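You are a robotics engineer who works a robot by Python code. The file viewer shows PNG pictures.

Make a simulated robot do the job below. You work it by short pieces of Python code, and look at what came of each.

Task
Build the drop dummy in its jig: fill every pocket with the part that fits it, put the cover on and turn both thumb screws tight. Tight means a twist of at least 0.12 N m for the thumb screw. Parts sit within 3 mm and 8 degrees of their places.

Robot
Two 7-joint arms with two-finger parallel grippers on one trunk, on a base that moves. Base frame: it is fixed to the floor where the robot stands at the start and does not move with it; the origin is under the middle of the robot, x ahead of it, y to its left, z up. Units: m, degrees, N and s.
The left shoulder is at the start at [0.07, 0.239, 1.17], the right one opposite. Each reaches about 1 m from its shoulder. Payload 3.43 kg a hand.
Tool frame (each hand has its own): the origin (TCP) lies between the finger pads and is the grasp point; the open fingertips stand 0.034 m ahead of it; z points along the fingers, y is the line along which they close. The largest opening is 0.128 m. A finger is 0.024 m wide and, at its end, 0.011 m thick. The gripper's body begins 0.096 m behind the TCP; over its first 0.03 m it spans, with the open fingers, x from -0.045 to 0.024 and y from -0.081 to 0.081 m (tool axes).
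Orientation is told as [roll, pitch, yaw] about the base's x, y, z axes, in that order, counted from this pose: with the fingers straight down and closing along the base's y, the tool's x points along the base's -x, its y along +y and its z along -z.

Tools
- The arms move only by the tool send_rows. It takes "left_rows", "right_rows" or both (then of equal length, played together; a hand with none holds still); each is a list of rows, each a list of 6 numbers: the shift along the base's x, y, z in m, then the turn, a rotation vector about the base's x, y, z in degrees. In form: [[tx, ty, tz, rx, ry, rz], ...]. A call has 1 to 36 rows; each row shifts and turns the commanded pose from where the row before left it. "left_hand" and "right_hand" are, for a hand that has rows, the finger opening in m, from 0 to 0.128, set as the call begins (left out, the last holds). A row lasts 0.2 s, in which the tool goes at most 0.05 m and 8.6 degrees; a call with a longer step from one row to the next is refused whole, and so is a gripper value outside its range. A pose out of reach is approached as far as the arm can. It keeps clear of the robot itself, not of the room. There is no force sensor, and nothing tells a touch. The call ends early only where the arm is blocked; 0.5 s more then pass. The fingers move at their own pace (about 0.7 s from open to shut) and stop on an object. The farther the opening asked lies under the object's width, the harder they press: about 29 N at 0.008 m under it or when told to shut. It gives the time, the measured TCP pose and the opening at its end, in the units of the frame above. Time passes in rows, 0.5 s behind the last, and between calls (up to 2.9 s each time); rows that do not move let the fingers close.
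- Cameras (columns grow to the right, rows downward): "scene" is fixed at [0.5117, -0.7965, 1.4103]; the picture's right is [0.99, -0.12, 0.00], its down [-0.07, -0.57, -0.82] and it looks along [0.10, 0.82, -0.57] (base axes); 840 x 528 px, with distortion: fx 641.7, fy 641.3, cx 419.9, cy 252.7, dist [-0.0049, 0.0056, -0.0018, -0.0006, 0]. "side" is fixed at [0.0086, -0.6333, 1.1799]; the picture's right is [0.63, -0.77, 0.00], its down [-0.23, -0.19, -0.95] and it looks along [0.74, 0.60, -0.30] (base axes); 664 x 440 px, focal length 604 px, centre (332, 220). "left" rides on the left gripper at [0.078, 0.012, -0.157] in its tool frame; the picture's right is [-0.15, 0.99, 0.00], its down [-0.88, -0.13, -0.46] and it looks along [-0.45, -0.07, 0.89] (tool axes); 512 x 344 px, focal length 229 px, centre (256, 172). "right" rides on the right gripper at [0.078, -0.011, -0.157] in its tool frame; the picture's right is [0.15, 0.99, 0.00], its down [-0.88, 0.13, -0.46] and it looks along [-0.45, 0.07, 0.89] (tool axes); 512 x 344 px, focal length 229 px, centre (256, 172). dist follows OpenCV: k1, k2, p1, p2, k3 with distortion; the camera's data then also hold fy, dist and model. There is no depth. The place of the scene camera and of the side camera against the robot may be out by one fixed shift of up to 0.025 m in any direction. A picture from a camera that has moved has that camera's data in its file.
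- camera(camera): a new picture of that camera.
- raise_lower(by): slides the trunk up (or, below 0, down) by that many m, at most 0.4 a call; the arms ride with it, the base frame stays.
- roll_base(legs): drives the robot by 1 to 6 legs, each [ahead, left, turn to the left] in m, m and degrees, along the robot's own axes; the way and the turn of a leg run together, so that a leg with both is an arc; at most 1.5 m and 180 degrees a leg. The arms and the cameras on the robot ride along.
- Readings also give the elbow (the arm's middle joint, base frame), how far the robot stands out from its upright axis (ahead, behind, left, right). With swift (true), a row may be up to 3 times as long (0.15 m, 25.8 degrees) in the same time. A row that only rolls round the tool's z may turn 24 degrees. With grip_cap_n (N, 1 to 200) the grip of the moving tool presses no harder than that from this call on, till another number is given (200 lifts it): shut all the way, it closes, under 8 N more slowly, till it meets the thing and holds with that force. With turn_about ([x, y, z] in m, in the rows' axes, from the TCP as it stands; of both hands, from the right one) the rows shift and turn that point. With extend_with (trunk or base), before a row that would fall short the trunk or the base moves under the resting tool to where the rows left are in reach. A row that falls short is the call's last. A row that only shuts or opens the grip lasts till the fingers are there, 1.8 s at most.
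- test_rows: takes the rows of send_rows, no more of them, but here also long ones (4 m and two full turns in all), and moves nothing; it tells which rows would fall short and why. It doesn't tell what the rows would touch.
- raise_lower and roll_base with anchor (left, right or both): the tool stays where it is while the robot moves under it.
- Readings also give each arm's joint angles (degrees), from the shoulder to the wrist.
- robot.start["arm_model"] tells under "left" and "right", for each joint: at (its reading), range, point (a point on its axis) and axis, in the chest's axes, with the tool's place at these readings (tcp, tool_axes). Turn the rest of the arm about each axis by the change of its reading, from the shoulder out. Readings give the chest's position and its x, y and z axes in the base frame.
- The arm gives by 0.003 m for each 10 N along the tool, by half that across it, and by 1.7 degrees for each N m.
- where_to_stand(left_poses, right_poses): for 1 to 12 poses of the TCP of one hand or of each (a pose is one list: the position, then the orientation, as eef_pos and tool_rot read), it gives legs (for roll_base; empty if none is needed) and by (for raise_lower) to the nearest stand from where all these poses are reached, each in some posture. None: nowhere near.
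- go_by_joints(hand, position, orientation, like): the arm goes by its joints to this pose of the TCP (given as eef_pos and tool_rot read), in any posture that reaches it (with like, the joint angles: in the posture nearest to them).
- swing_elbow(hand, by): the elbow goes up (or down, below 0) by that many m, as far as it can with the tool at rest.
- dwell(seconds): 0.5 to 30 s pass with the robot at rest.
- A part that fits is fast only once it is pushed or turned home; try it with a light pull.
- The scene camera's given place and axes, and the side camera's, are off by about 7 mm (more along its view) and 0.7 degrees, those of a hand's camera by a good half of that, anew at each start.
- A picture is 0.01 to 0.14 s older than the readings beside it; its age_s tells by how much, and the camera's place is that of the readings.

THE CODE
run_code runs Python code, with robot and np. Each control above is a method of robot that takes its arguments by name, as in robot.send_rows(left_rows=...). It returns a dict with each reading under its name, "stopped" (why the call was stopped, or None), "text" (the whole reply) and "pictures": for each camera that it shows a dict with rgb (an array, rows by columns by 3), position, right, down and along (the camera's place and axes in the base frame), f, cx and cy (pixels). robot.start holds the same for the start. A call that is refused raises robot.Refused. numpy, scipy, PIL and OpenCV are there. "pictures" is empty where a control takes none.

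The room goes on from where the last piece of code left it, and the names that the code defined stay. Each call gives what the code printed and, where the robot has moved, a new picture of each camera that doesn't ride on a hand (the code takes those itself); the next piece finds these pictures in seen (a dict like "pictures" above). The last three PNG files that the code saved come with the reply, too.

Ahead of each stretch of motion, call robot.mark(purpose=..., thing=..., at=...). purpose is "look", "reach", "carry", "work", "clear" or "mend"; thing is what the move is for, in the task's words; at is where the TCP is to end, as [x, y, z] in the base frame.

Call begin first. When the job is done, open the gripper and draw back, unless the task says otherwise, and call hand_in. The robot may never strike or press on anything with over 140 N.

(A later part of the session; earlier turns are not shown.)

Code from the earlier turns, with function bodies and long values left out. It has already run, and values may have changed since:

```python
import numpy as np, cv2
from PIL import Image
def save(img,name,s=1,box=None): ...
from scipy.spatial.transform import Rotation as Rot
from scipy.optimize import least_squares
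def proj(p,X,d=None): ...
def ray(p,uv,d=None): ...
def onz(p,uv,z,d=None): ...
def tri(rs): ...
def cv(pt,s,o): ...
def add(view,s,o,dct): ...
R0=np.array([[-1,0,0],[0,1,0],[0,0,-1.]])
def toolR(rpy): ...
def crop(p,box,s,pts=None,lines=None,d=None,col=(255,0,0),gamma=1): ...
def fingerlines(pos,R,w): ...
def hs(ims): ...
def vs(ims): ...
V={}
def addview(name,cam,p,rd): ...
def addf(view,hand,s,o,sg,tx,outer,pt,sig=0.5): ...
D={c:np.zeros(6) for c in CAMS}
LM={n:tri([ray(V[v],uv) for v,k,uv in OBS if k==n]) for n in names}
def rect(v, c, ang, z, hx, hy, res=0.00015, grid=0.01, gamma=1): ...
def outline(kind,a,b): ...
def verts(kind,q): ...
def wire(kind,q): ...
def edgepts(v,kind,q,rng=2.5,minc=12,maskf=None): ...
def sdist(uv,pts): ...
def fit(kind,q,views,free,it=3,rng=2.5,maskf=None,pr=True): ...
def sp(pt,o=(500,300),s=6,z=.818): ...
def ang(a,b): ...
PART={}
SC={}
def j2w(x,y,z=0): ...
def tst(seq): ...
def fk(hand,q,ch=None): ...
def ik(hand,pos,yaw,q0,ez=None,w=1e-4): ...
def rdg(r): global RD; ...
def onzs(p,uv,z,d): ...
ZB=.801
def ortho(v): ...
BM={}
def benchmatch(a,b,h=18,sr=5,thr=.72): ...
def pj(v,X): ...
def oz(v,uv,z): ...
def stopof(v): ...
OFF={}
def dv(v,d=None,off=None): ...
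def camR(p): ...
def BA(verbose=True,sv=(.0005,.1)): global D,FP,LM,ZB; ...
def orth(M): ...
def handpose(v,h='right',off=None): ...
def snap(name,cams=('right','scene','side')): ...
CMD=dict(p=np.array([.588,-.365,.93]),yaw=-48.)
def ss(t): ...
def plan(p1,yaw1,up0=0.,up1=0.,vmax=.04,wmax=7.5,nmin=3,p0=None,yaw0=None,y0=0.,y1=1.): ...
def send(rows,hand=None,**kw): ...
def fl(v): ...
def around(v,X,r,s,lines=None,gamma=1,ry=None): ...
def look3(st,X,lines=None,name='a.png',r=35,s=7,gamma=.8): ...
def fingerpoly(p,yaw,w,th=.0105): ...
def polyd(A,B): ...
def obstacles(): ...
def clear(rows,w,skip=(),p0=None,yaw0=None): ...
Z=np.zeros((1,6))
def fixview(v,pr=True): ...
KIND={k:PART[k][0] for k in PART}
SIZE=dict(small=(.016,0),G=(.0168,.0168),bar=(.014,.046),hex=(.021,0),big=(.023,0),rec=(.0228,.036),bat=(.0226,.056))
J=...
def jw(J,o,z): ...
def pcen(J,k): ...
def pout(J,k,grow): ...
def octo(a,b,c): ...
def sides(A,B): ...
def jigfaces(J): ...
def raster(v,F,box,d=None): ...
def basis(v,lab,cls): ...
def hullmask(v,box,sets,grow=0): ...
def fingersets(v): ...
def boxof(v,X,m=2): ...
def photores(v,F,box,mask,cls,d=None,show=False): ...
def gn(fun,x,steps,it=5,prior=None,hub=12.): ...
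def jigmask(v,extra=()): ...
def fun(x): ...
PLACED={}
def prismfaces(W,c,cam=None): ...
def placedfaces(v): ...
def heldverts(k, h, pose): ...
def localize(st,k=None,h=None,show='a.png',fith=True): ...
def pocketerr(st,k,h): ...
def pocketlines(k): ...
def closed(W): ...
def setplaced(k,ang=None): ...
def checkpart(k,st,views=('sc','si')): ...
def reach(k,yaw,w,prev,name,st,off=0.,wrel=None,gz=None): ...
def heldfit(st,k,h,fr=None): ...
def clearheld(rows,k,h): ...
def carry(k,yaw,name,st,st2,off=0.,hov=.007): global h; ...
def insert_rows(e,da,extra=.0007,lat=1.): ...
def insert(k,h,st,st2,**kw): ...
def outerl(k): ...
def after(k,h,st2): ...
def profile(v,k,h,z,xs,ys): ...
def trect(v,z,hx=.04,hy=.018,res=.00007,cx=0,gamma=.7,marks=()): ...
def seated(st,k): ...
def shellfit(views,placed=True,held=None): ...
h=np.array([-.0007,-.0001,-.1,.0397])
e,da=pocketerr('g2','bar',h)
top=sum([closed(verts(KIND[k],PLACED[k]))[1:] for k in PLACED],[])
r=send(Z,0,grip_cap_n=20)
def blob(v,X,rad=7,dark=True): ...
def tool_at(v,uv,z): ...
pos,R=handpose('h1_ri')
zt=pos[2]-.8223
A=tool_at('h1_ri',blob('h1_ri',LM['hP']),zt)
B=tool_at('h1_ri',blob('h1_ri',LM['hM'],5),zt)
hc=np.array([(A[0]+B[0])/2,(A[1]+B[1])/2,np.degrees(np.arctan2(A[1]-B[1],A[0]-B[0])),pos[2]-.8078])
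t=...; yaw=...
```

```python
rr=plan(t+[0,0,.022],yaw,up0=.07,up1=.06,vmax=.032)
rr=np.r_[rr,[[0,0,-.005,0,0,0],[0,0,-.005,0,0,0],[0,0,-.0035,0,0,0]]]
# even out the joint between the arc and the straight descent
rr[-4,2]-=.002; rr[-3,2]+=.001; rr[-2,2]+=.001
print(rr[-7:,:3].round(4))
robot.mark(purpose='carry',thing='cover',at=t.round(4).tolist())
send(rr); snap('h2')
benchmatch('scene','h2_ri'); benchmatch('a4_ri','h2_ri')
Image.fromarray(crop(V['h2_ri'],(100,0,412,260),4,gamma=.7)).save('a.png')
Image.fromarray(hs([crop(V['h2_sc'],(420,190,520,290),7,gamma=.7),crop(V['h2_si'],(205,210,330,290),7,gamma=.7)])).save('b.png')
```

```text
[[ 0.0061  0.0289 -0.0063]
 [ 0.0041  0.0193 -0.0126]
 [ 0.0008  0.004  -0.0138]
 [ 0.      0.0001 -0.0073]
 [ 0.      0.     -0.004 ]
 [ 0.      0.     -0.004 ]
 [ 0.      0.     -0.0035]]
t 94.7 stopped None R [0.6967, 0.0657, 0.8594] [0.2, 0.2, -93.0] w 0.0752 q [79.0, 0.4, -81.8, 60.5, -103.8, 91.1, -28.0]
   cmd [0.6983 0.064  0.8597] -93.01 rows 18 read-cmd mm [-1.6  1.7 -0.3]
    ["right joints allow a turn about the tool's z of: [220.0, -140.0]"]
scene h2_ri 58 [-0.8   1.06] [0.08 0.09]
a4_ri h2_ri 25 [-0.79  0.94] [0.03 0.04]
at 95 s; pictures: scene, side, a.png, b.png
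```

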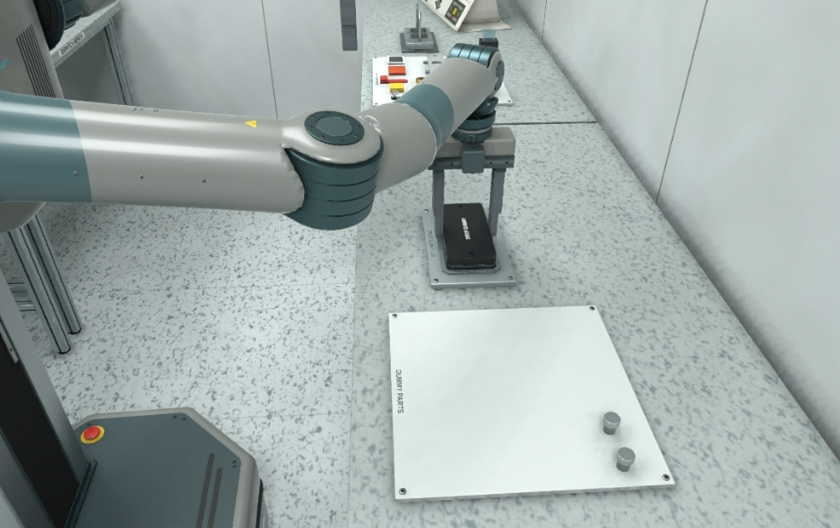

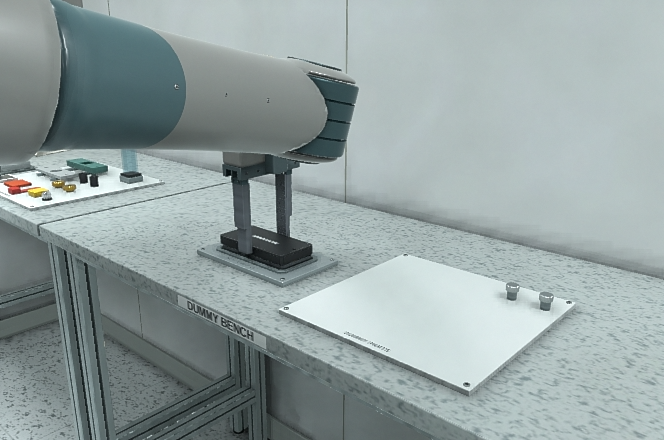

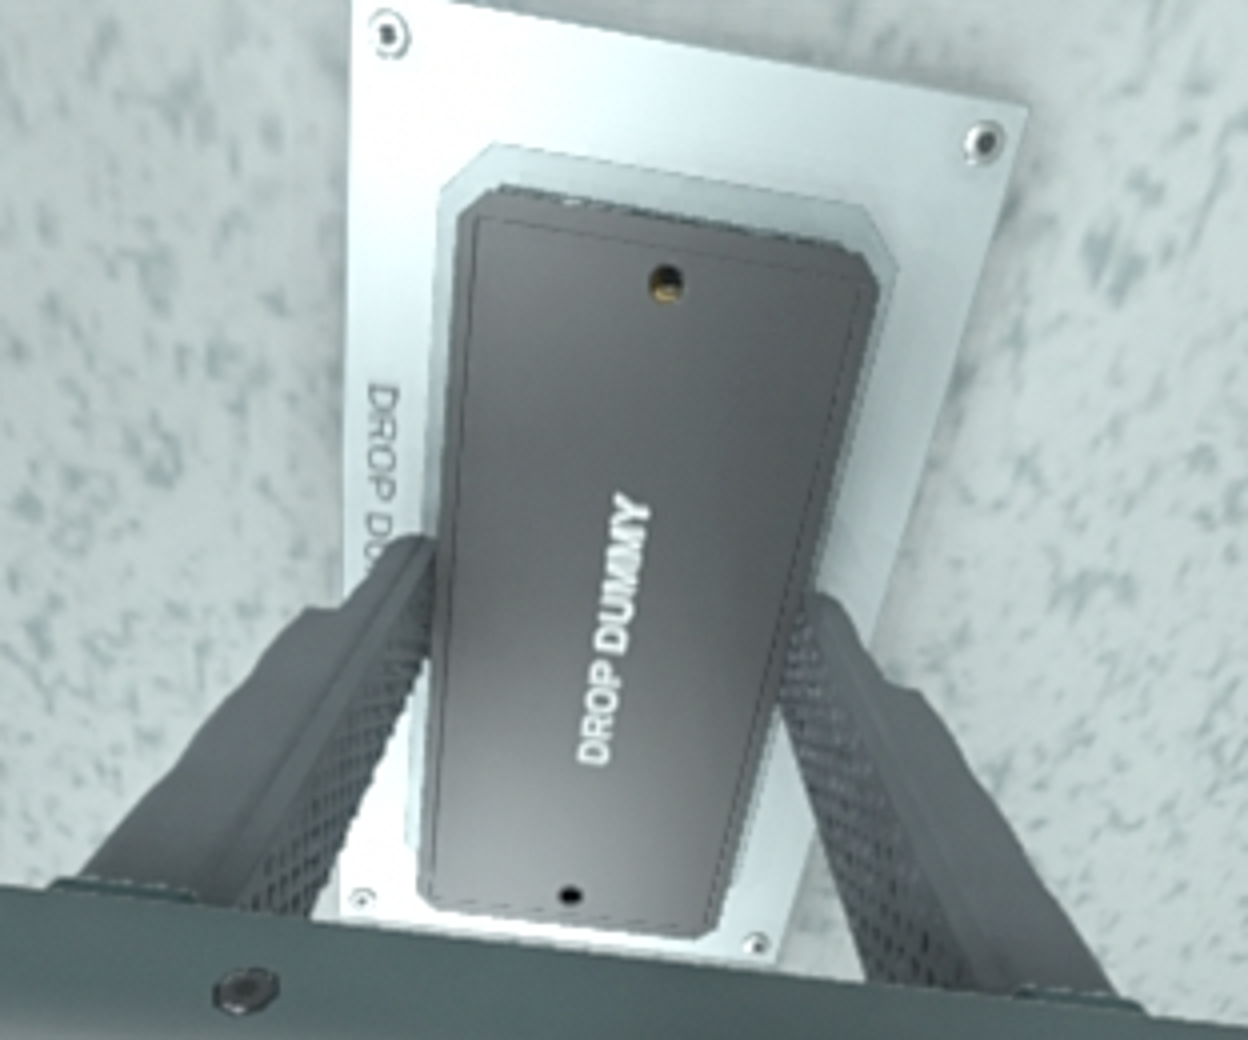

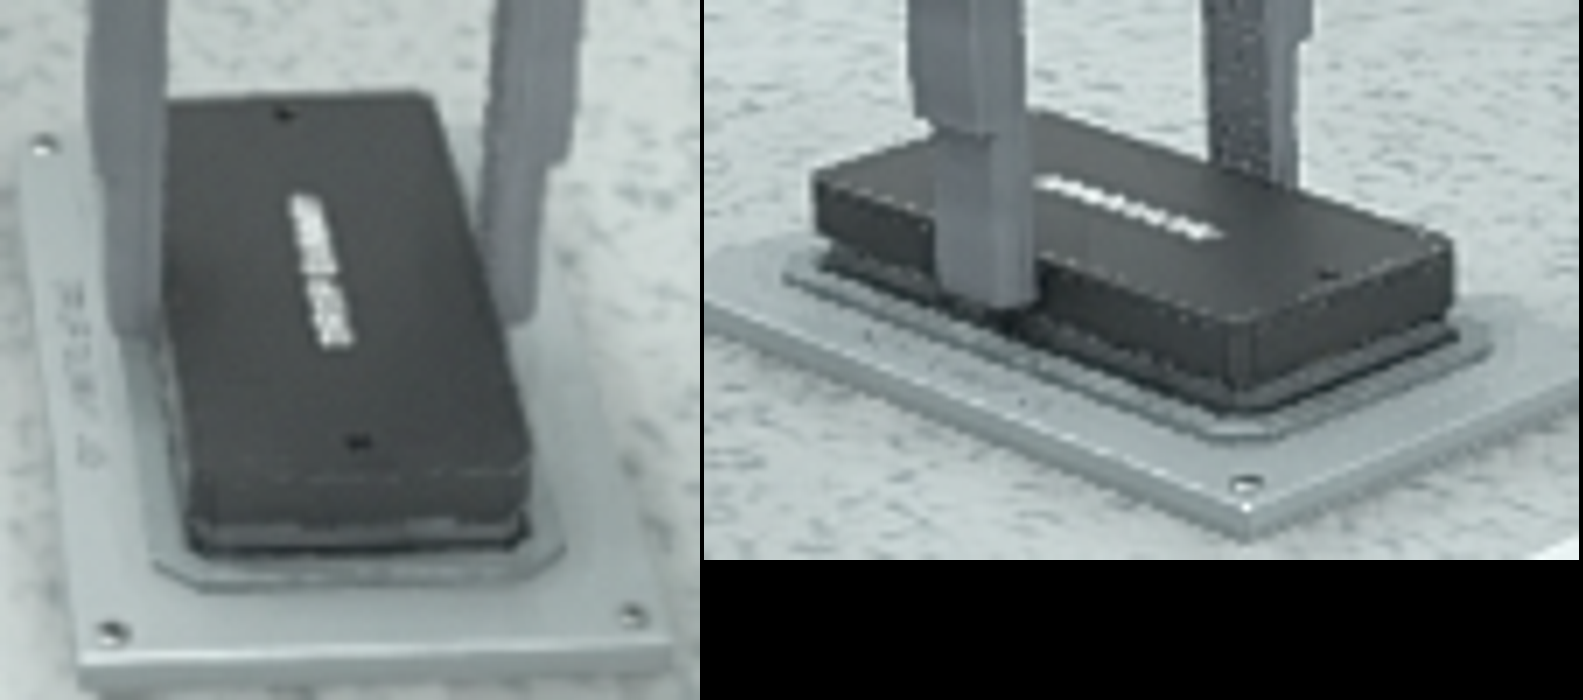

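```python
def benchloc(st,refs=('scene','a4_ri'),pts=None):
    v=st+'_ri'; key=(st,'right')
    for rf in refs: benchmatch(rf,v)
    def res(x):
        d=dv(v,off={key:x}); out=[x[:3]/.0005,x[3:]/np.radians(.13)]
        for rf in refs:
            m=BM.pop((rf,v),None) if False else BM[(rf,v)]
            if len(m): out.append(((onzs(V[rf],m[:,:2],ZB,dv(rf))-onzs(V[v],m[:,2:4],ZB,d))[:,:2]/(.00015*max(1,np.sqrt(len(m)/40)))).ravel())
        for k,uv in (pts or {}).items(): out.append((proj(V[v],LM[k],d)[0]-uv)/.4)
        return np.concatenate(out)
    s=least_squares(res,OFF.get(key,np.zeros(6)),x_scale=1e-3,loss='soft_l1'); x=s.x; OFF[key]=x; pos,R=handpose(v)
    print('off',(x[:3]*1e3).round(2),np.degrees(x[3:]).round(2),'rms',np.sqrt((s.fun**2).mean()).round(2),'pos',pos.round(4),'true-cmd',((pos-CMD['p'])*1e3).round(2),'rpy',Rot.from_matrix(R@R0.T).as_euler('xyz',degrees=True).round(2))
    return pos,R
pos,R=benchloc('h2')
HA,HB=A.copy(),B.copy()
print('holes in tool',tool_at('h2_ri',blob('h2_ri',pos+R@HB,5),zt).round(4),HB.round(4))
for H,sg in((HA,1),(HB,-1)):
    X=pos+R@H; b=jw(J,[0,sg*.07],J['zb'])[0]; print('hole-boss',((X-b)*1e3).round(2))
for k in('jA','jB','jC','jD'): print(k,pj('h2_ri',LM[k]).round(1))
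print([cv(p,4,(100,0)) for p in[(388,35),(985,143),(362,899),(758,944)]])
qc=fit('oct',[J['cx'],J['cy'],J['ang'],.0755,.1594,.822,.0146],['h2_sc','h2_si'],[0,1,2,5],it=3,maskf=lambda v,p: not hullmask(v,(0,0,840,528),fingersets(v),2)[int(p[1]),int(p[0])] and p[1]<(255 if v=='h2_sc' else 256))
Image.fromarray(around('h2_ri',pos+R@HA,20,20,[np.r_[o,o[:1]] for o in[jw(J,outline('cyl',.0045,0)+[0,.07],J['zb'])]],.6)).save('a.png')
```

```text
scene h2_ri 58 [-0.8   1.06] [0.08 0.09]
a4_ri h2_ri 25 [-0.79  0.94] [0.03 0.04]
off [ 0.7  -0.97  0.01] [-0.   -0.02 -0.01] rms 0.44 pos [0.6975 0.0645 0.8593] true-cmd [-0.74  0.53 -0.36] rpy [  0.26   0.15 -92.96]
holes in tool [-0.0714 -0.      0.0232] [-0.0714  0.      0.0232]
hole-boss [-0.58 -0.2  10.83]
hole-boss [-0.28 -0.64 10.47]
jA [[196.7   9.6]]
jB [[346.1  36.3]]
jC [[190.7 225.2]]
jD [[288.5 236.6]]
[(197.0, 8.75), (346.25, 35.75), (190.5, 224.75), (289.5, 236.0)]
oct [0.6975, 0.0636, -3.1853, 0.0755, 0.1594, 0.8219, 0.0146] n [37, 61] rms 0.18
at 95 s; pictures: a.png
```

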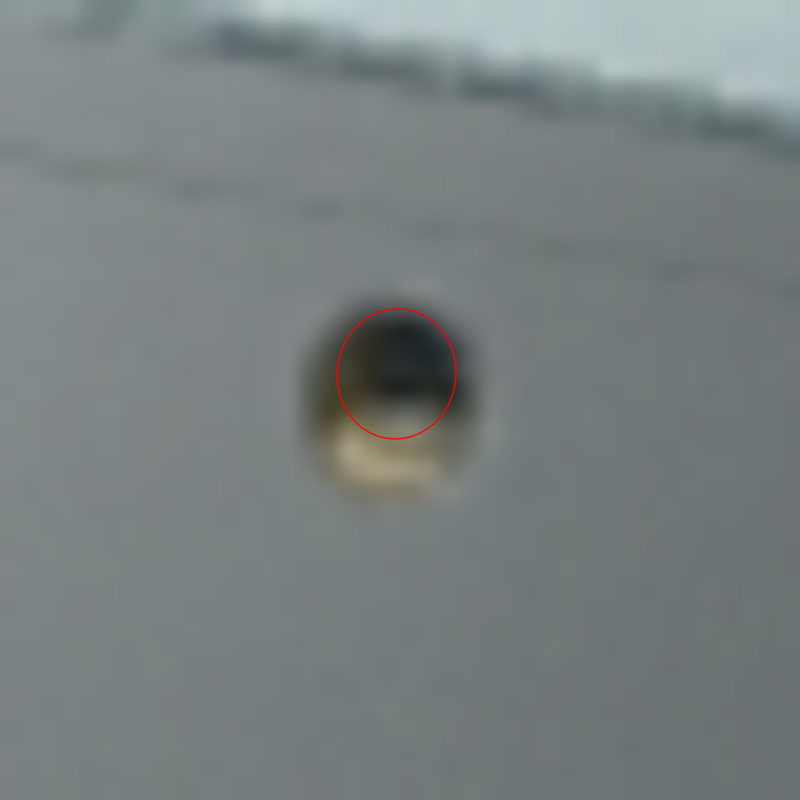

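```python
rows=[[.0005,.0003,-.001,0,0,0],[.0001,.0001,-.0015,0,0,0],[0,0,-.002,0,0,0],[0,0,-.0025,0,0,0],[0,0,-.0022,0,0,0],[0,0,-.0012,0,0,0]]
send(rows); snap('h3'); pos,R=benchloc('h3')
for H,sg in((HA,1),(HB,-1)):
    X=pos+R@H; b=jw(J,[0,sg*.07],J['zb'])[0]; print('hole-boss',((X-b)*1e3).round(2))
print('holes in tool',tool_at('h3_ri',blob('h3_ri',pos+R@HB,5),zt).round(4),HB.round(4))
qc=fit('oct',[J['cx'],J['cy'],J['ang'],.0755,.1594,.8135,.0146],['h3_sc','h3_si'],[0,1,2,5],it=3,maskf=lambda v,p: not hullmask(v,(0,0,840,528),fingersets(v),2)[int(p[1]),int(p[0])] and p[1]<(255 if v=='h3_sc' else 256))
Image.fromarray(hs([crop(V['h3_sc'],(420,190,520,290),7,gamma=.6),crop(V['h3_si'],(205,210,330,290),7,gamma=.6)])).save('b.png')
Image.fromarray(around('h3_ri',pos+R@HA,25,16,None,.6)).save('a.png')
```

```text
t 96.1 stopped None R [0.6993, 0.0647, 0.8512] [-0.2, 0.0, -92.9] w 0.0752 q [78.5, -0.1, -82.1, 59.1, -103.9, 90.6, -28.8]
   cmd [0.6989 0.0644 0.8493] -93.01 rows 6 read-cmd mm [0.4 0.3 1.9]
    ["right joints allow a turn about the tool's z of: [210.0, -140.0]"]
scene h3_ri 54 [-0.53  0.26] [0.28 0.43]
a4_ri h3_ri 24 [-0.53  0.15] [0.14 0.17]
off [-0.1   0.03  0.16] [ 0.02 -0.16 -0.06] rms 0.56 pos [0.6989 0.0647 0.8512] true-cmd [0.09 0.33 1.97] rpy [ 4.000e-02  2.000e-02 -9.303e+01]
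hole-boss [ 0.85 -0.04  2.61]
hole-boss [ 0.96 -0.48  2.55]
holes in tool [-0.0715 -0.0001  0.0232] [-0.0714  0.      0.0232]
oct [0.6991, 0.0635, -3.0082, 0.0755, 0.1594, 0.8135, 0.0146] n [35, 54] rms 0.13
at 96 s; pictures: scene, side, b.png, a.png
```

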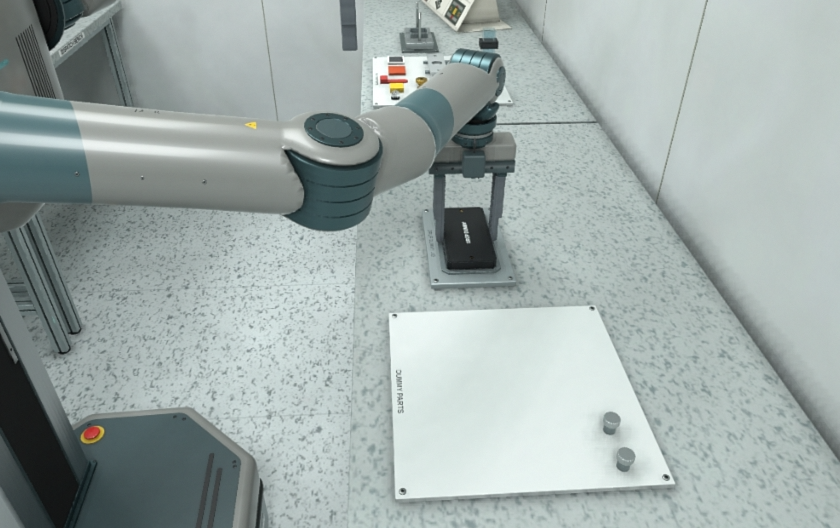

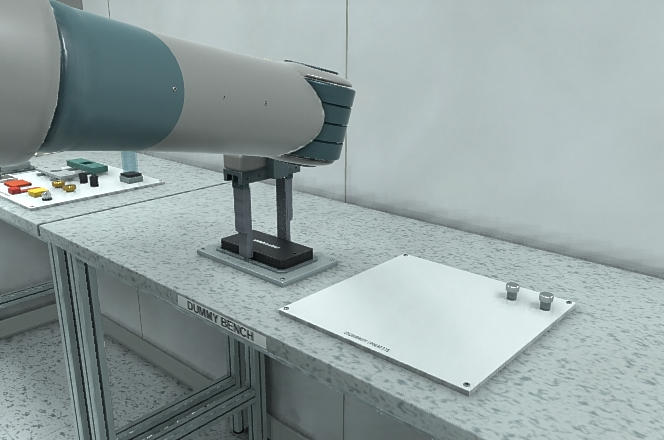

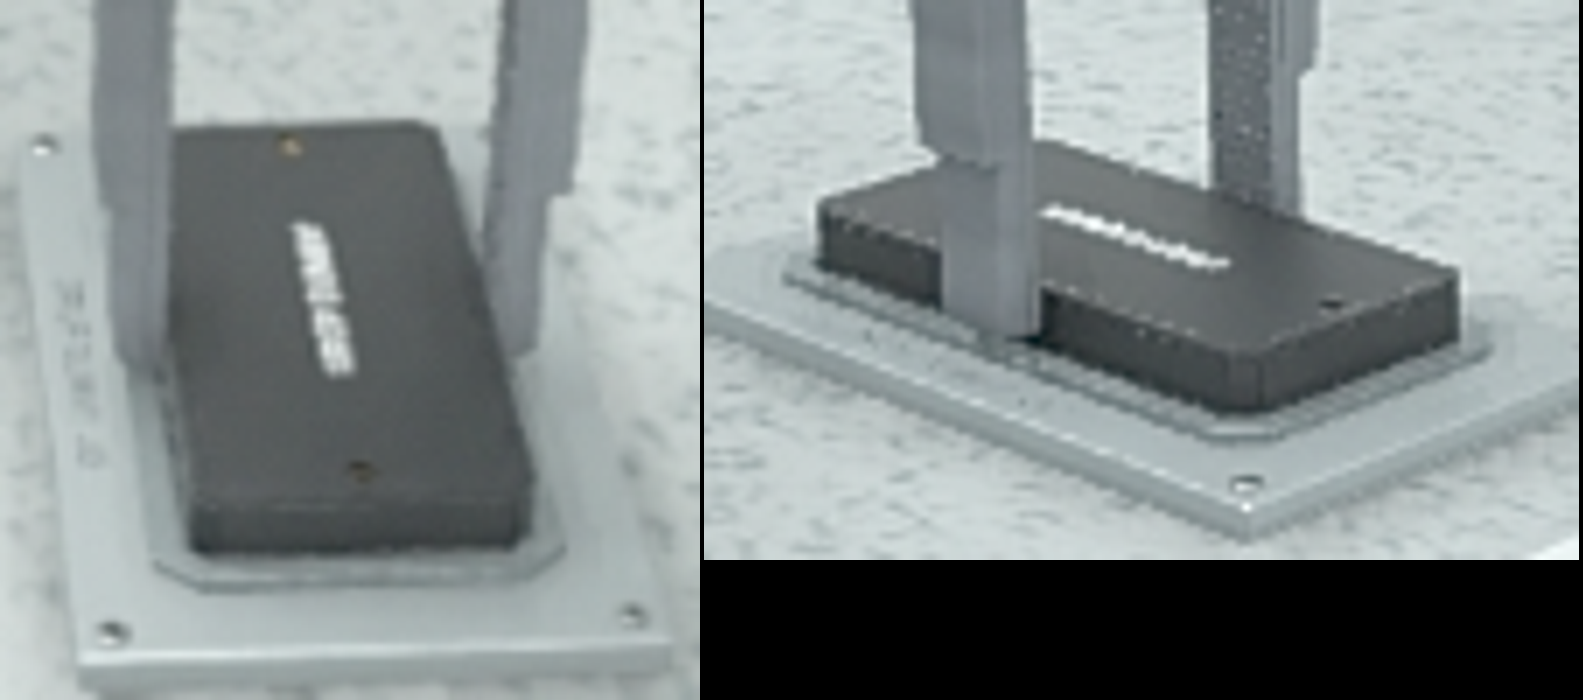

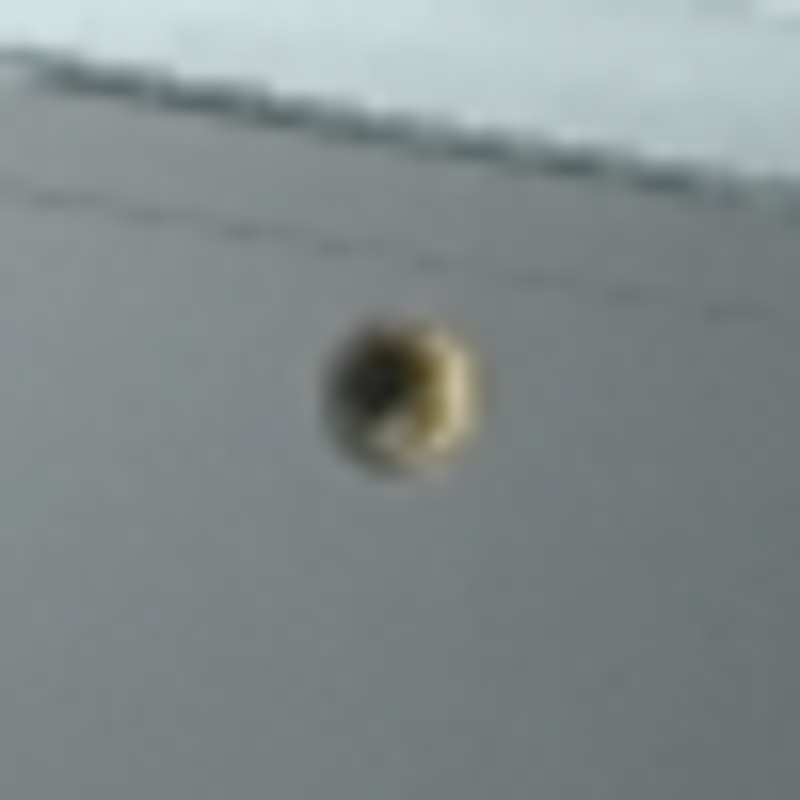

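```python
def screwfaces(x,y,zt,dh,hh,dho=.014,cam=None):
    return prismfaces(verts('cyl',[x,y,0,dho,0,.8079,zt-hh-.8079]),4,cam)+prismfaces(verts('cyl',[x,y,0,dh,0,zt-hh,hh]),1,cam)
def gradres(v,F,box,m,cls):
    B=basis(v,raster(v,F,box),cls); x0,y0,x1,y1=box; I=V[v]['rgb'][y0:y1,x0:x1].astype(np.float32)[m]; gy,gx=np.mgrid[-1:1:1j*(y1-y0),-1:1:1j*(x1-x0)]
    A=np.concatenate([B,np.stack([B[...,0]*gy,B[...,0]*gx,B[...,0]*gy*gy],-1)],-1)[m]
    co=np.linalg.solve(A.T@A+1e-2*np.eye(A.shape[1]),A.T@I); return (A@co-I).ravel()
SQ={}
for k in SC:
    vv=['h3_sc','h3_si','h2_sc','scene','side']; ms={}
    for v in vv:
        W=np.concatenate([f for c,f in screwfaces(*SC[k],.019,.009)]); b=boxof(v,W,5); ms[v]=(b,hullmask(v,b,[W],3))
    def fun(x): return np.concatenate([gradres(v,screwfaces(*x,cam=V[v]['position']),*ms[v],[0,1,2,4,5]) for v in vv])
    x,rms,sd=gn(fun,[*SC[k],.019,.009,.014],[.00025]*6,it=8); SQ[k]=x; print(k,x.round(4),rms)
Ls=[]
for k,x in SQ.items(): Ls+=wire('cyl',[*x[:2],0,x[3],0,x[2]-x[4],x[4]])+wire('cyl',[*x[:2],0,x[5],0,.8079,0])
Image.fromarray(hs([crop(V['h3_sc'],(590,400,650,480),10,lines=Ls,d=D['scene']),crop(V['h3_si'],(498,272,562,320),12,lines=Ls,d=D['side'])])).save('a.png')
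Image.fromarray(hs([around(v,(SC['s1']+SC['s2'])/2,45,7) for v in('f0_ri','g0_ri')])).save('b.png')
```

```text
s1 [ 0.7974 -0.3374  0.8289  0.0185  0.0079  0.0143] 14.586985221637539
s2 [ 0.7947 -0.3873  0.8289  0.0186  0.0079  0.0144] 14.548546677147792
at 96 s; pictures: a.png, b.png
```

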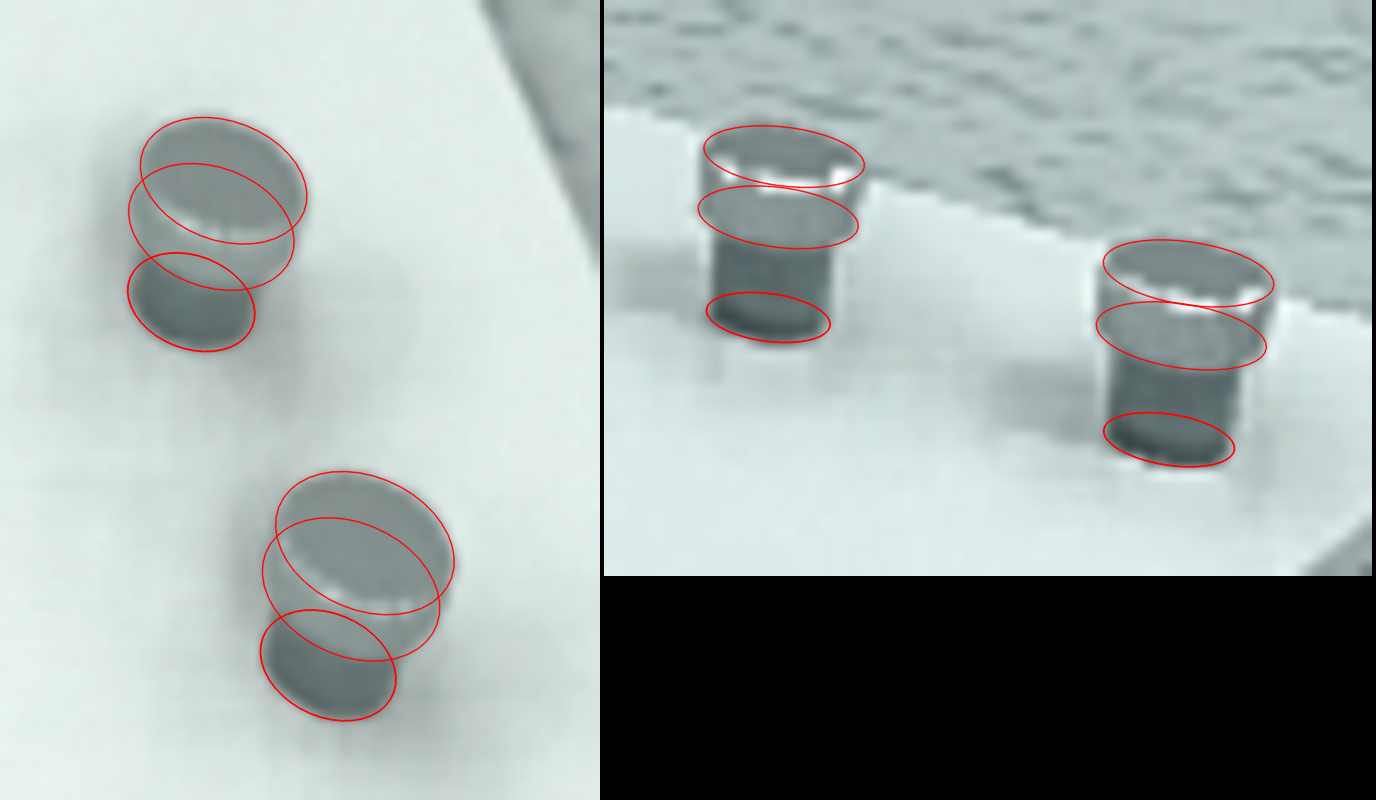

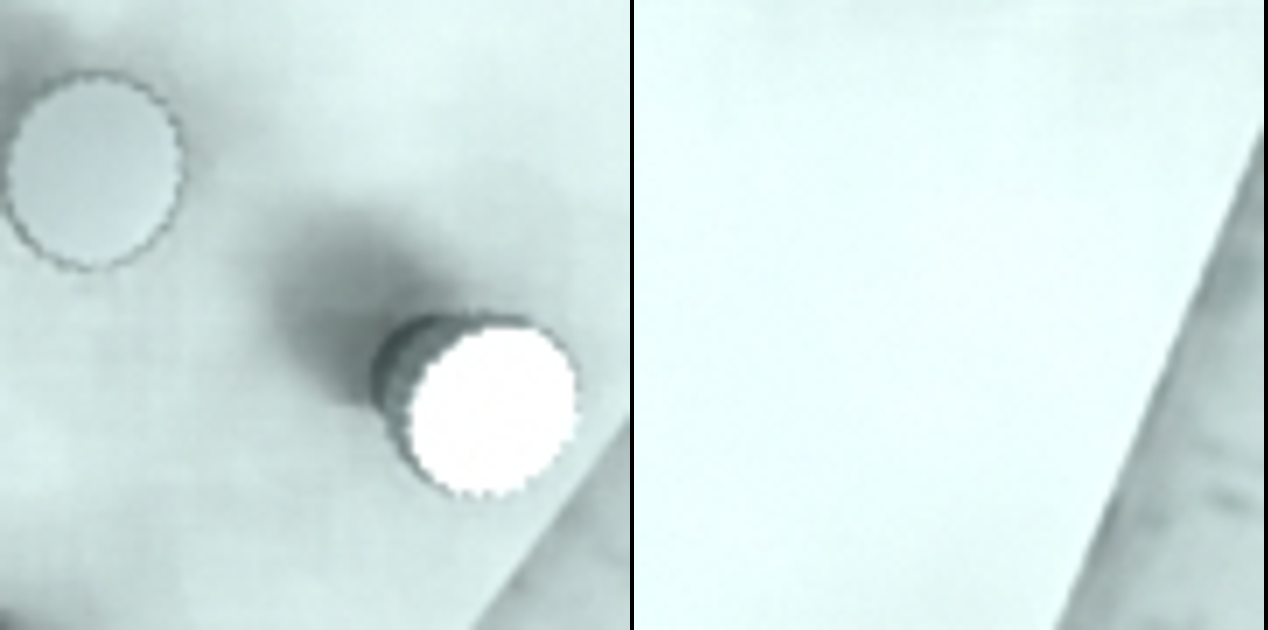

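```python
PART={'cover':('oct',np.array([.6990,.0635,-3.0,.076,.160,.8135,.0146]))}
for k in SQ: SC[k]=SQ[k][:3]
SZ=.8210+.002+.034
g=np.array([*SC['s1'][:2],SZ])+[-.0003,0,0]
up=np.array([0,0,.02])
r0=plan(CMD['p']+up,CMD['yaw'],vmax=.01)
rr=plan(g,-35,up0=.04,up1=.055,p0=CMD['p']+up)
if min(clear(r0,.086),clear(rr,.032,p0=CMD['p']+up))>.002:
    robot.mark(purpose='clear',thing='cover',at=(CMD['p']+up).round(4).tolist())
    send(np.r_[Z,r0],.086)
    robot.mark(purpose='reach',thing='first thumb screw',at=g.round(4).tolist())
    send(rr,.032); snap('i0')
    x=SQ['s1']; look3('i0',[*x[:2],.822],wire('cyl',[*x[:2],0,x[3],0,x[2]-x[4],x[4]])+fl('i0_ri'))
    Image.fromarray(crop(V['i0_si'],(205,210,330,290),9,gamma=.6)).save('b.png')
```

```text
clear mm {'cover': 5.3}
clear mm {'cover': 9.0, 's1': 5.2, 's2': 11.1}
t 97.6 stopped None R [0.6989, 0.0651, 0.8688] [-0.2, 0.0, -93.0] w 0.0865 q [79.8, 0.2, -81.6, 59.8, -103.0, 91.9, -28.4]
   cmd [0.6989 0.0644 0.8693] -93.01 rows 4 read-cmd mm [ 0.   0.7 -0.5]
    ["right joints allow a turn about the tool's z of: [220.0, -140.0]"]
t 102.2 stopped None R [0.7969, -0.3367, 0.8567] [-0.1, 0.0, -35.1] w 0.0325 q [81.3, 27.2, -82.7, 44.7, -97.8, 86.7, -127.7]
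   cmd [ 0.7971 -0.3374  0.857 ] -35.0 rows 18 read-cmd mm [-0.2  0.7 -0.3]
    ["right joints allow a turn about the tool's z of: [300.0, -40.0]"]
at 102 s; pictures: scene, side, a.png, b.png
```

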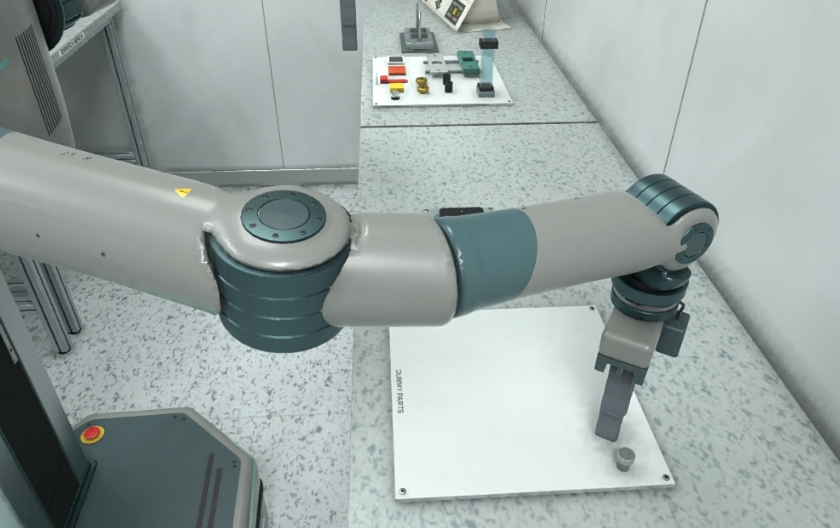

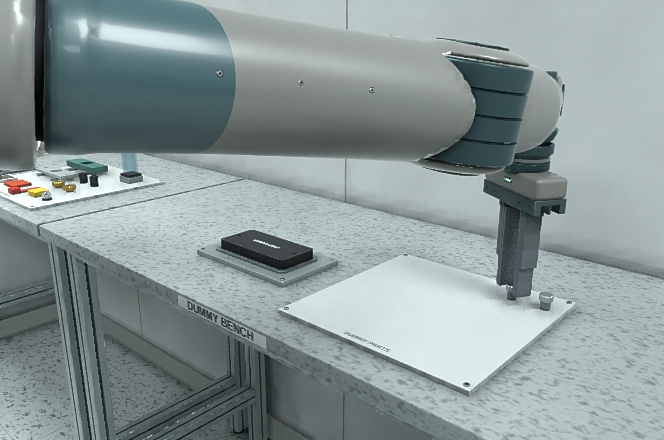

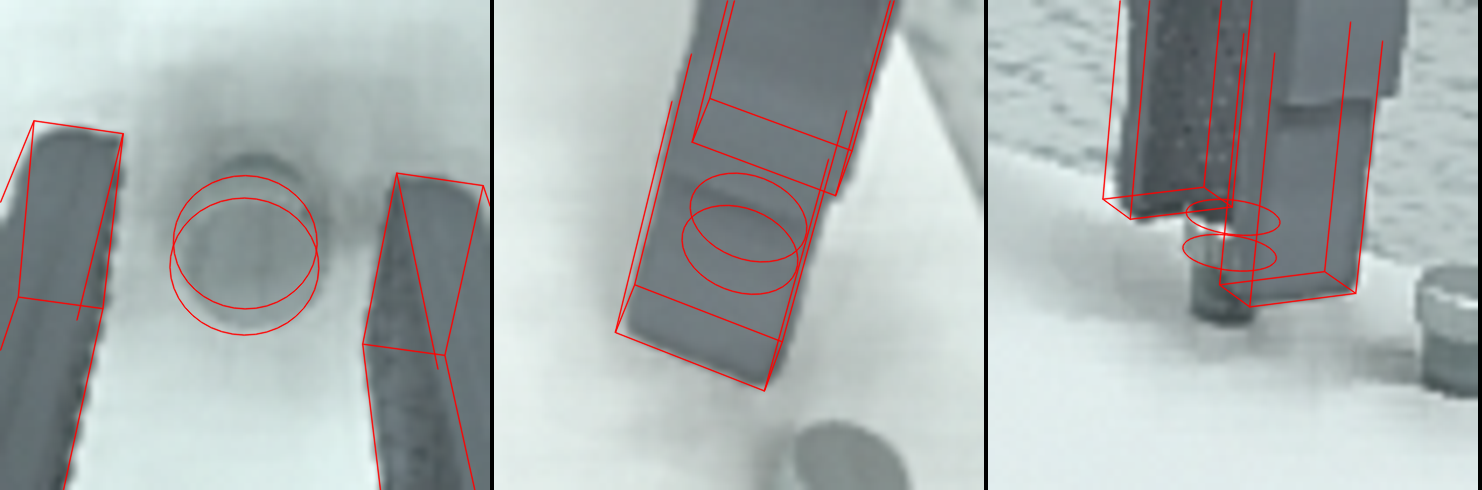

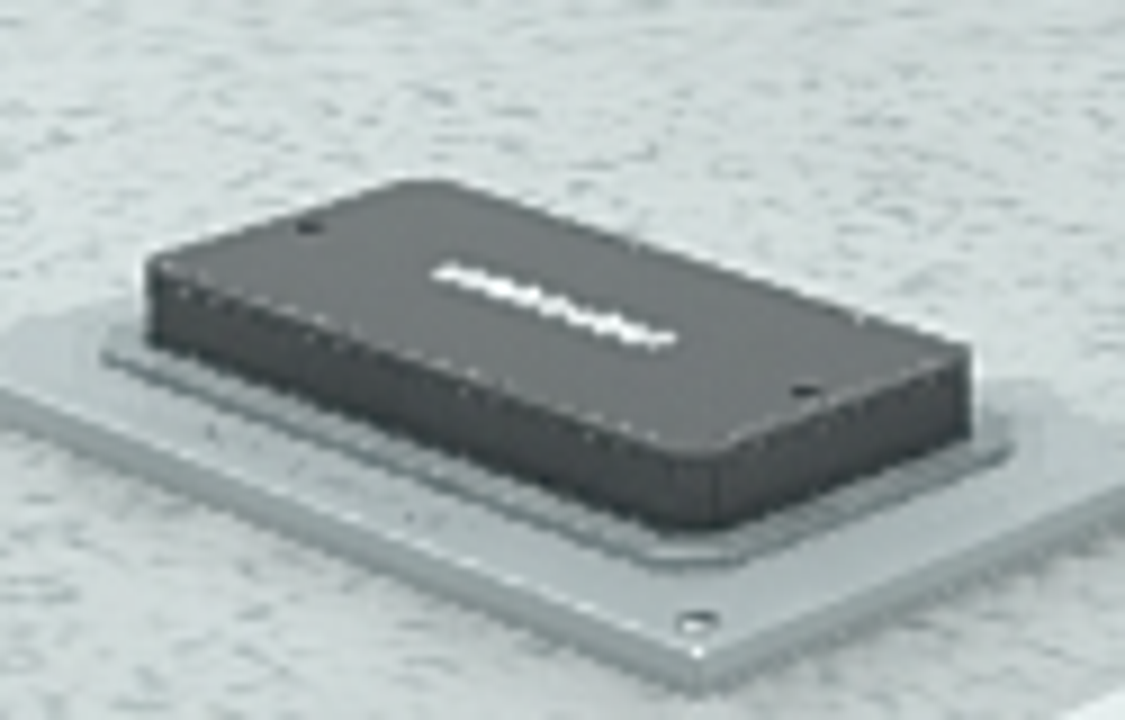

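```python
from math import comb
def plan2(p1,yaw1,v0=0.,v1=0.,up0=.05,up1=.05,vmax=.04,wmax=7.5,vslow=.012,p0=None,yaw0=None):
    p0=CMD['p'] if p0 is None else np.array(p0); yaw0=CMD['yaw'] if yaw0 is None else yaw0; p1=np.array(p1,float); ez=np.array([0,0,1.])
    u=np.linspace(0,1,600)[:,None]; a=p0+v0*ez; b=p1+v1*ez
    C=[a,a+up0*.6*ez,a+up0*ez,b+up1*ez,b+up1*.6*ez,b]
    mid=sum(comb(5,i)*u**i*(1-u)**(5-i)*C[i] for i in range(6)); ym=yaw0+(yaw1-yaw0)*ss((u[:,0]-.04)/.92)
    s=np.linspace(0,1,50)[:,None]
    path=np.r_[p0+s*v0*ez,mid,b-s*v1*ez]; yw=np.r_[np.full(50,yaw0),ym,np.full(50,yaw1)]
    ds=np.linalg.norm(np.diff(path,axis=0),axis=1); S=np.cumsum(ds); dist=np.minimum(np.maximum(S-v0,0),np.maximum(S[-1]-S-v1,0))
    vl=np.minimum(vmax,vslow+dist*.5)
    cost=np.r_[0,np.cumsum(np.maximum(ds/vl,np.abs(np.diff(yw))/wmax)+1e-9)]
    n=int(np.ceil(cost[-1]*1.13))
    t=np.linspace(0,1,401); vel=np.minimum(1,np.minimum(t,1-t)/.1+.02); s=np.r_[0,np.cumsum((vel[1:]+vel[:-1])/2)]; s/=s[-1]
    sk=np.interp(np.linspace(0,1,n+1),t,s)*cost[-1]
    Pk=np.stack([np.interp(sk,cost,path[:,i]) for i in range(3)],1); Yk=np.interp(sk,cost,yw)
    return np.c_[np.diff(Pk,axis=0),np.zeros((n,2)),np.diff(Yk)]
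BOSS={'P':jw(J,[0,.07],J['zb'])[0]+[.0005,0,0],'M':jw(J,[0,-.07],J['zb'])[0]+[.0005,0,0]}
t=np.array([*BOSS['P'][:2],.882])-[-.0005,.001,0]
rr=plan2(t,38,v0=.018,v1=.0,up0=.04,up1=.04)
print(len(rr),np.abs(rr).max(0)); print(robot.test_rows(right_rows=rr.tolist())['text'])
full=np.r_[[[*rr[:,:3].sum(0),0,0,rr[:,5].sum()]],[[0,0,-.014,0,0,0]],[[0,0,0,0,0,-30]]*11]
print(robot.test_rows(right_rows=full.tolist())['text'])
```

```text
19 [0.00736757 0.03662809 0.01183114 0.         0.         5.92568399]
every row is in reach
every row is in reach
at 102 s; pictures: scene, side
```

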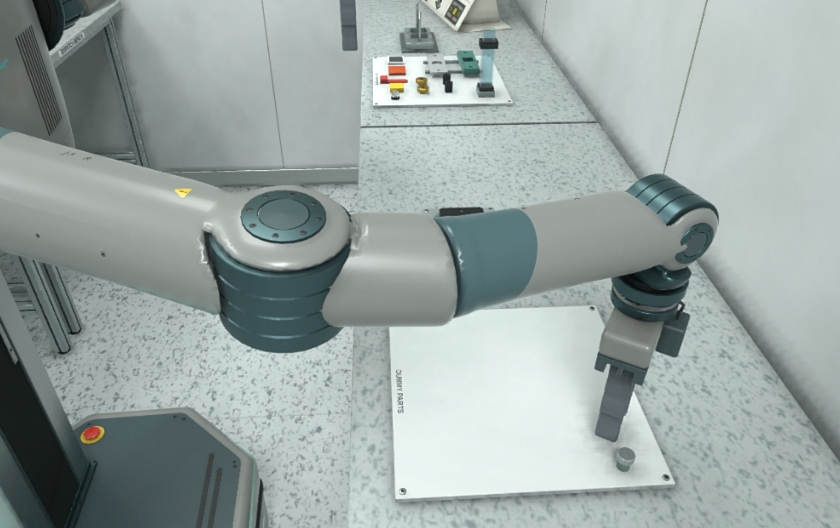

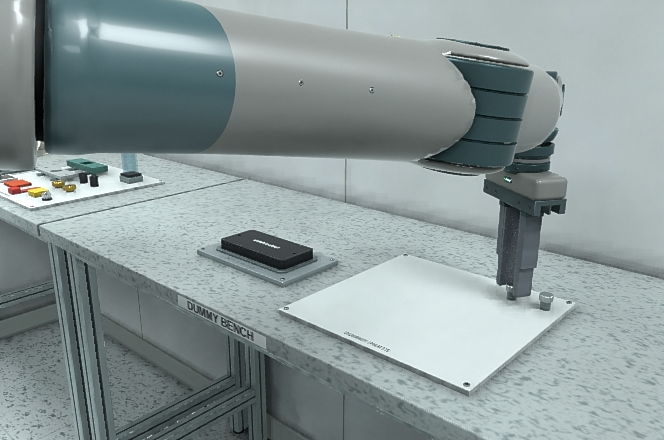

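```python
robot.mark(purpose='reach',thing='first thumb screw',at=CMD['p'].round(4).tolist())
r=send(Z,0,grip_cap_n=24); snap('i1')
if .016<r['right_width']<.022:
    robot.mark(purpose='carry',thing='first thumb screw',at=[*BOSS['P'][:2].round(4).tolist(),.868])
    send(rr); snap('i2'); pos,R=benchloc('i2')
    X=pos+R@[0,0,.04]
    Image.fromarray(hs([around('i2_'+c,X,22,11,None,.6) for c in('ri','sc','si')])).save('a.png')
    Image.fromarray(hs([trect(v,.028,hx=.02,res=.00006,marks=(-.0095,0,.0095)) for v in('i1_ri','i2_ri')])).save('b.png')
```

```text
t 103.3 stopped None R [0.797, -0.3367, 0.8571] [-0.2, 0.1, -35.1] w 0.0176 q [81.4, 27.1, -82.7, 44.4, -97.8, 86.9, -127.8]
   cmd [ 0.7971 -0.3374  0.857 ] -35.0 rows 1 read-cmd mm [-0.1  0.7  0.1]
    ["right joints allow a turn about the tool's z of: [300.0, -40.0]"]
t 107.8 stopped None R [0.7016, 0.133, 0.8809] [-0.3, -0.1, 37.9] w 0.0176 q [84.2, -10.2, -86.8, 46.5, -97.5, 88.9, -161.1]
   cmd [0.7025 0.1327 0.882 ] 38.0 rows 19 read-cmd mm [-0.9  0.3 -1.1]
    ["right joints allow a turn about the tool's z of: [340.0, -10.0]"]
scene i2_ri 95 [-0.17 -0.67] [0.23 0.57]
a4_ri i2_ri 17 [-0.12 -0.14] [0.1  0.07]
off [0.11 0.33 0.42] [ 0.02  0.05 -0.11] rms 0.42 pos [0.702  0.1338 0.8812] true-cmd [-0.57  1.15 -0.83] rpy [-0.2  -0.08 37.74]
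at 108 s; pictures: scene, side, a.png, b.png
```

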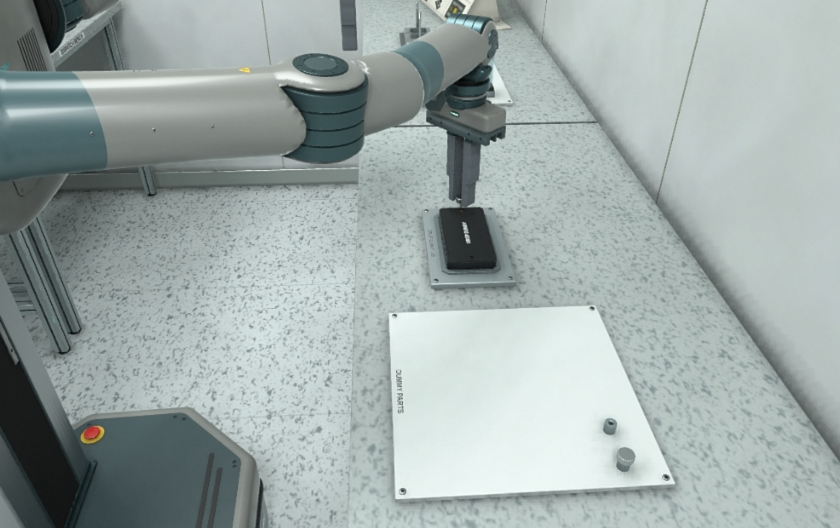

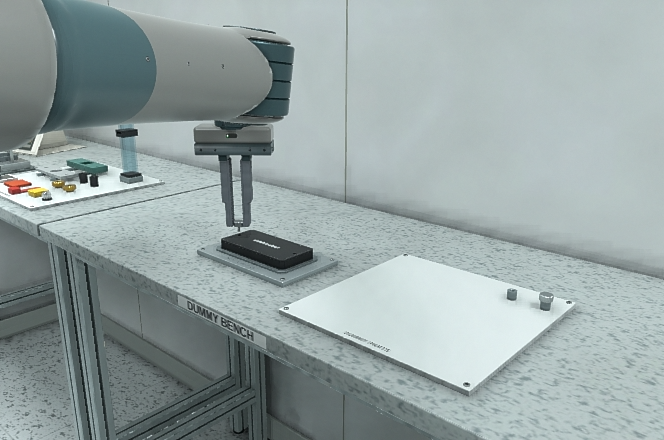

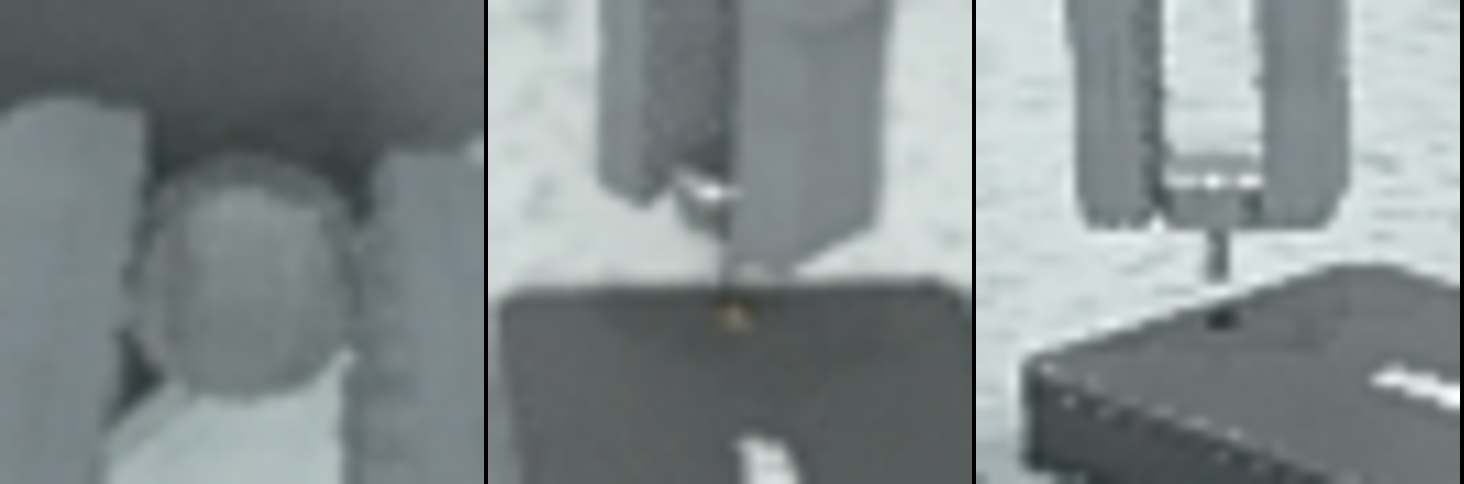

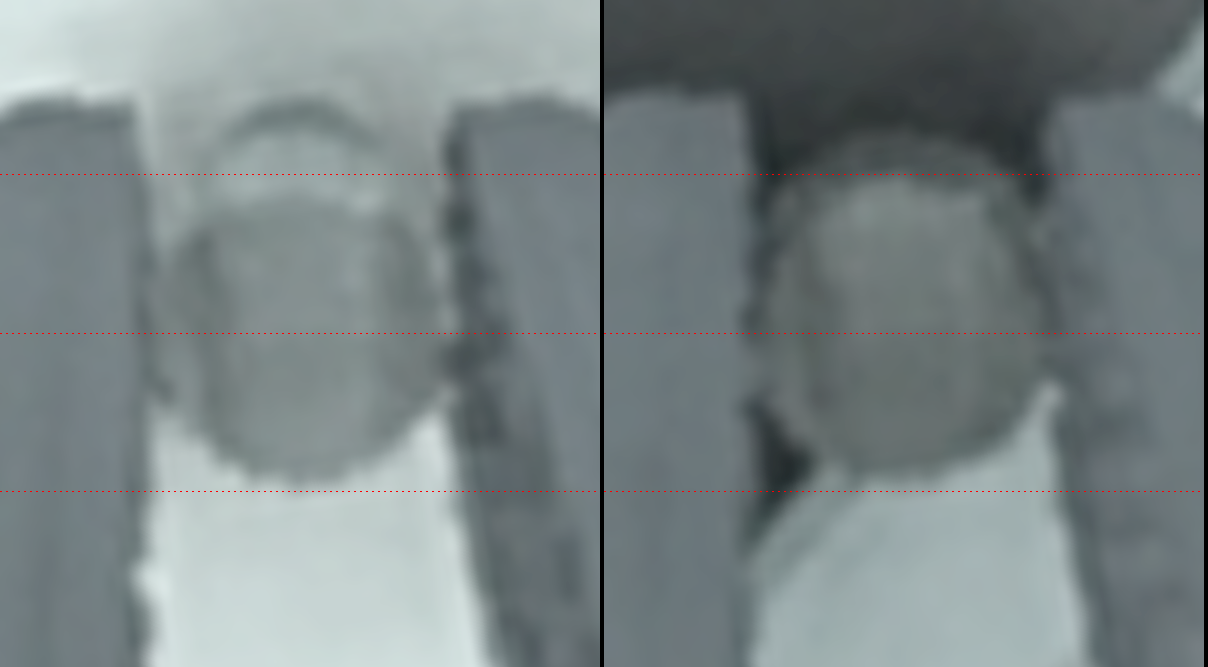

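```python
send([[.0001,0,-.002,0,0,0],[0,0,-.003,0,0,0],[0,0,-.003,0,0,0],[0,0,-.0025,0,0,0],[0,0,-.002,0,0,0],[0,0,-.001,0,0,0]])
snap('i3'); pos,R=benchloc('i3')
def scr(st,hole='P',name='a.png'):
    X=np.array([*BOSS[hole][:2],.835]); pos,R=handpose(st+'_ri')
    Ls=closed(verts('cyl',[*BOSS[hole][:2],0,.0185,0,.8281,.008]))
    Image.fromarray(vs([hs([trect(st+'_ri',.028,hx=.0145,hy=.0145,res=.00006,marks=(-.009,0,.009))]+[around(st+'_'+c,X,22,11,None,.6) for c in('sc','si')]),hs([around(st+'_'+c,X,22,11,Ls,.6) for c in('ri','sc','si')])])).save(name)
scr('i3')
```

```text
t 109.4 stopped None R [0.7029, 0.1336, 0.8681] [-0.2, -0.1, 37.9] w 0.0176 q [83.2, -10.3, -87.3, 46.0, -97.9, 87.9, -161.5]
   cmd [0.7026 0.1327 0.8685] 38.0 rows 6 read-cmd mm [ 0.3  0.9 -0.4]
    ["right joints allow a turn about the tool's z of: [340.0, 0.0]"]
scene i3_ri 83 [0.26 0.57] [0.21 0.31]
a4_ri i3_ri 16 [0.39 0.81] [0.07 0.07]
off [-0.42 -0.57  0.17] [-0.03  0.01 -0.1 ] rms 0.49 pos [0.7024 0.1333 0.8684] true-cmd [-0.26  0.6  -0.14] rpy [-0.19 -0.08 37.74]
at 109 s; pictures: scene, side, a.png
```

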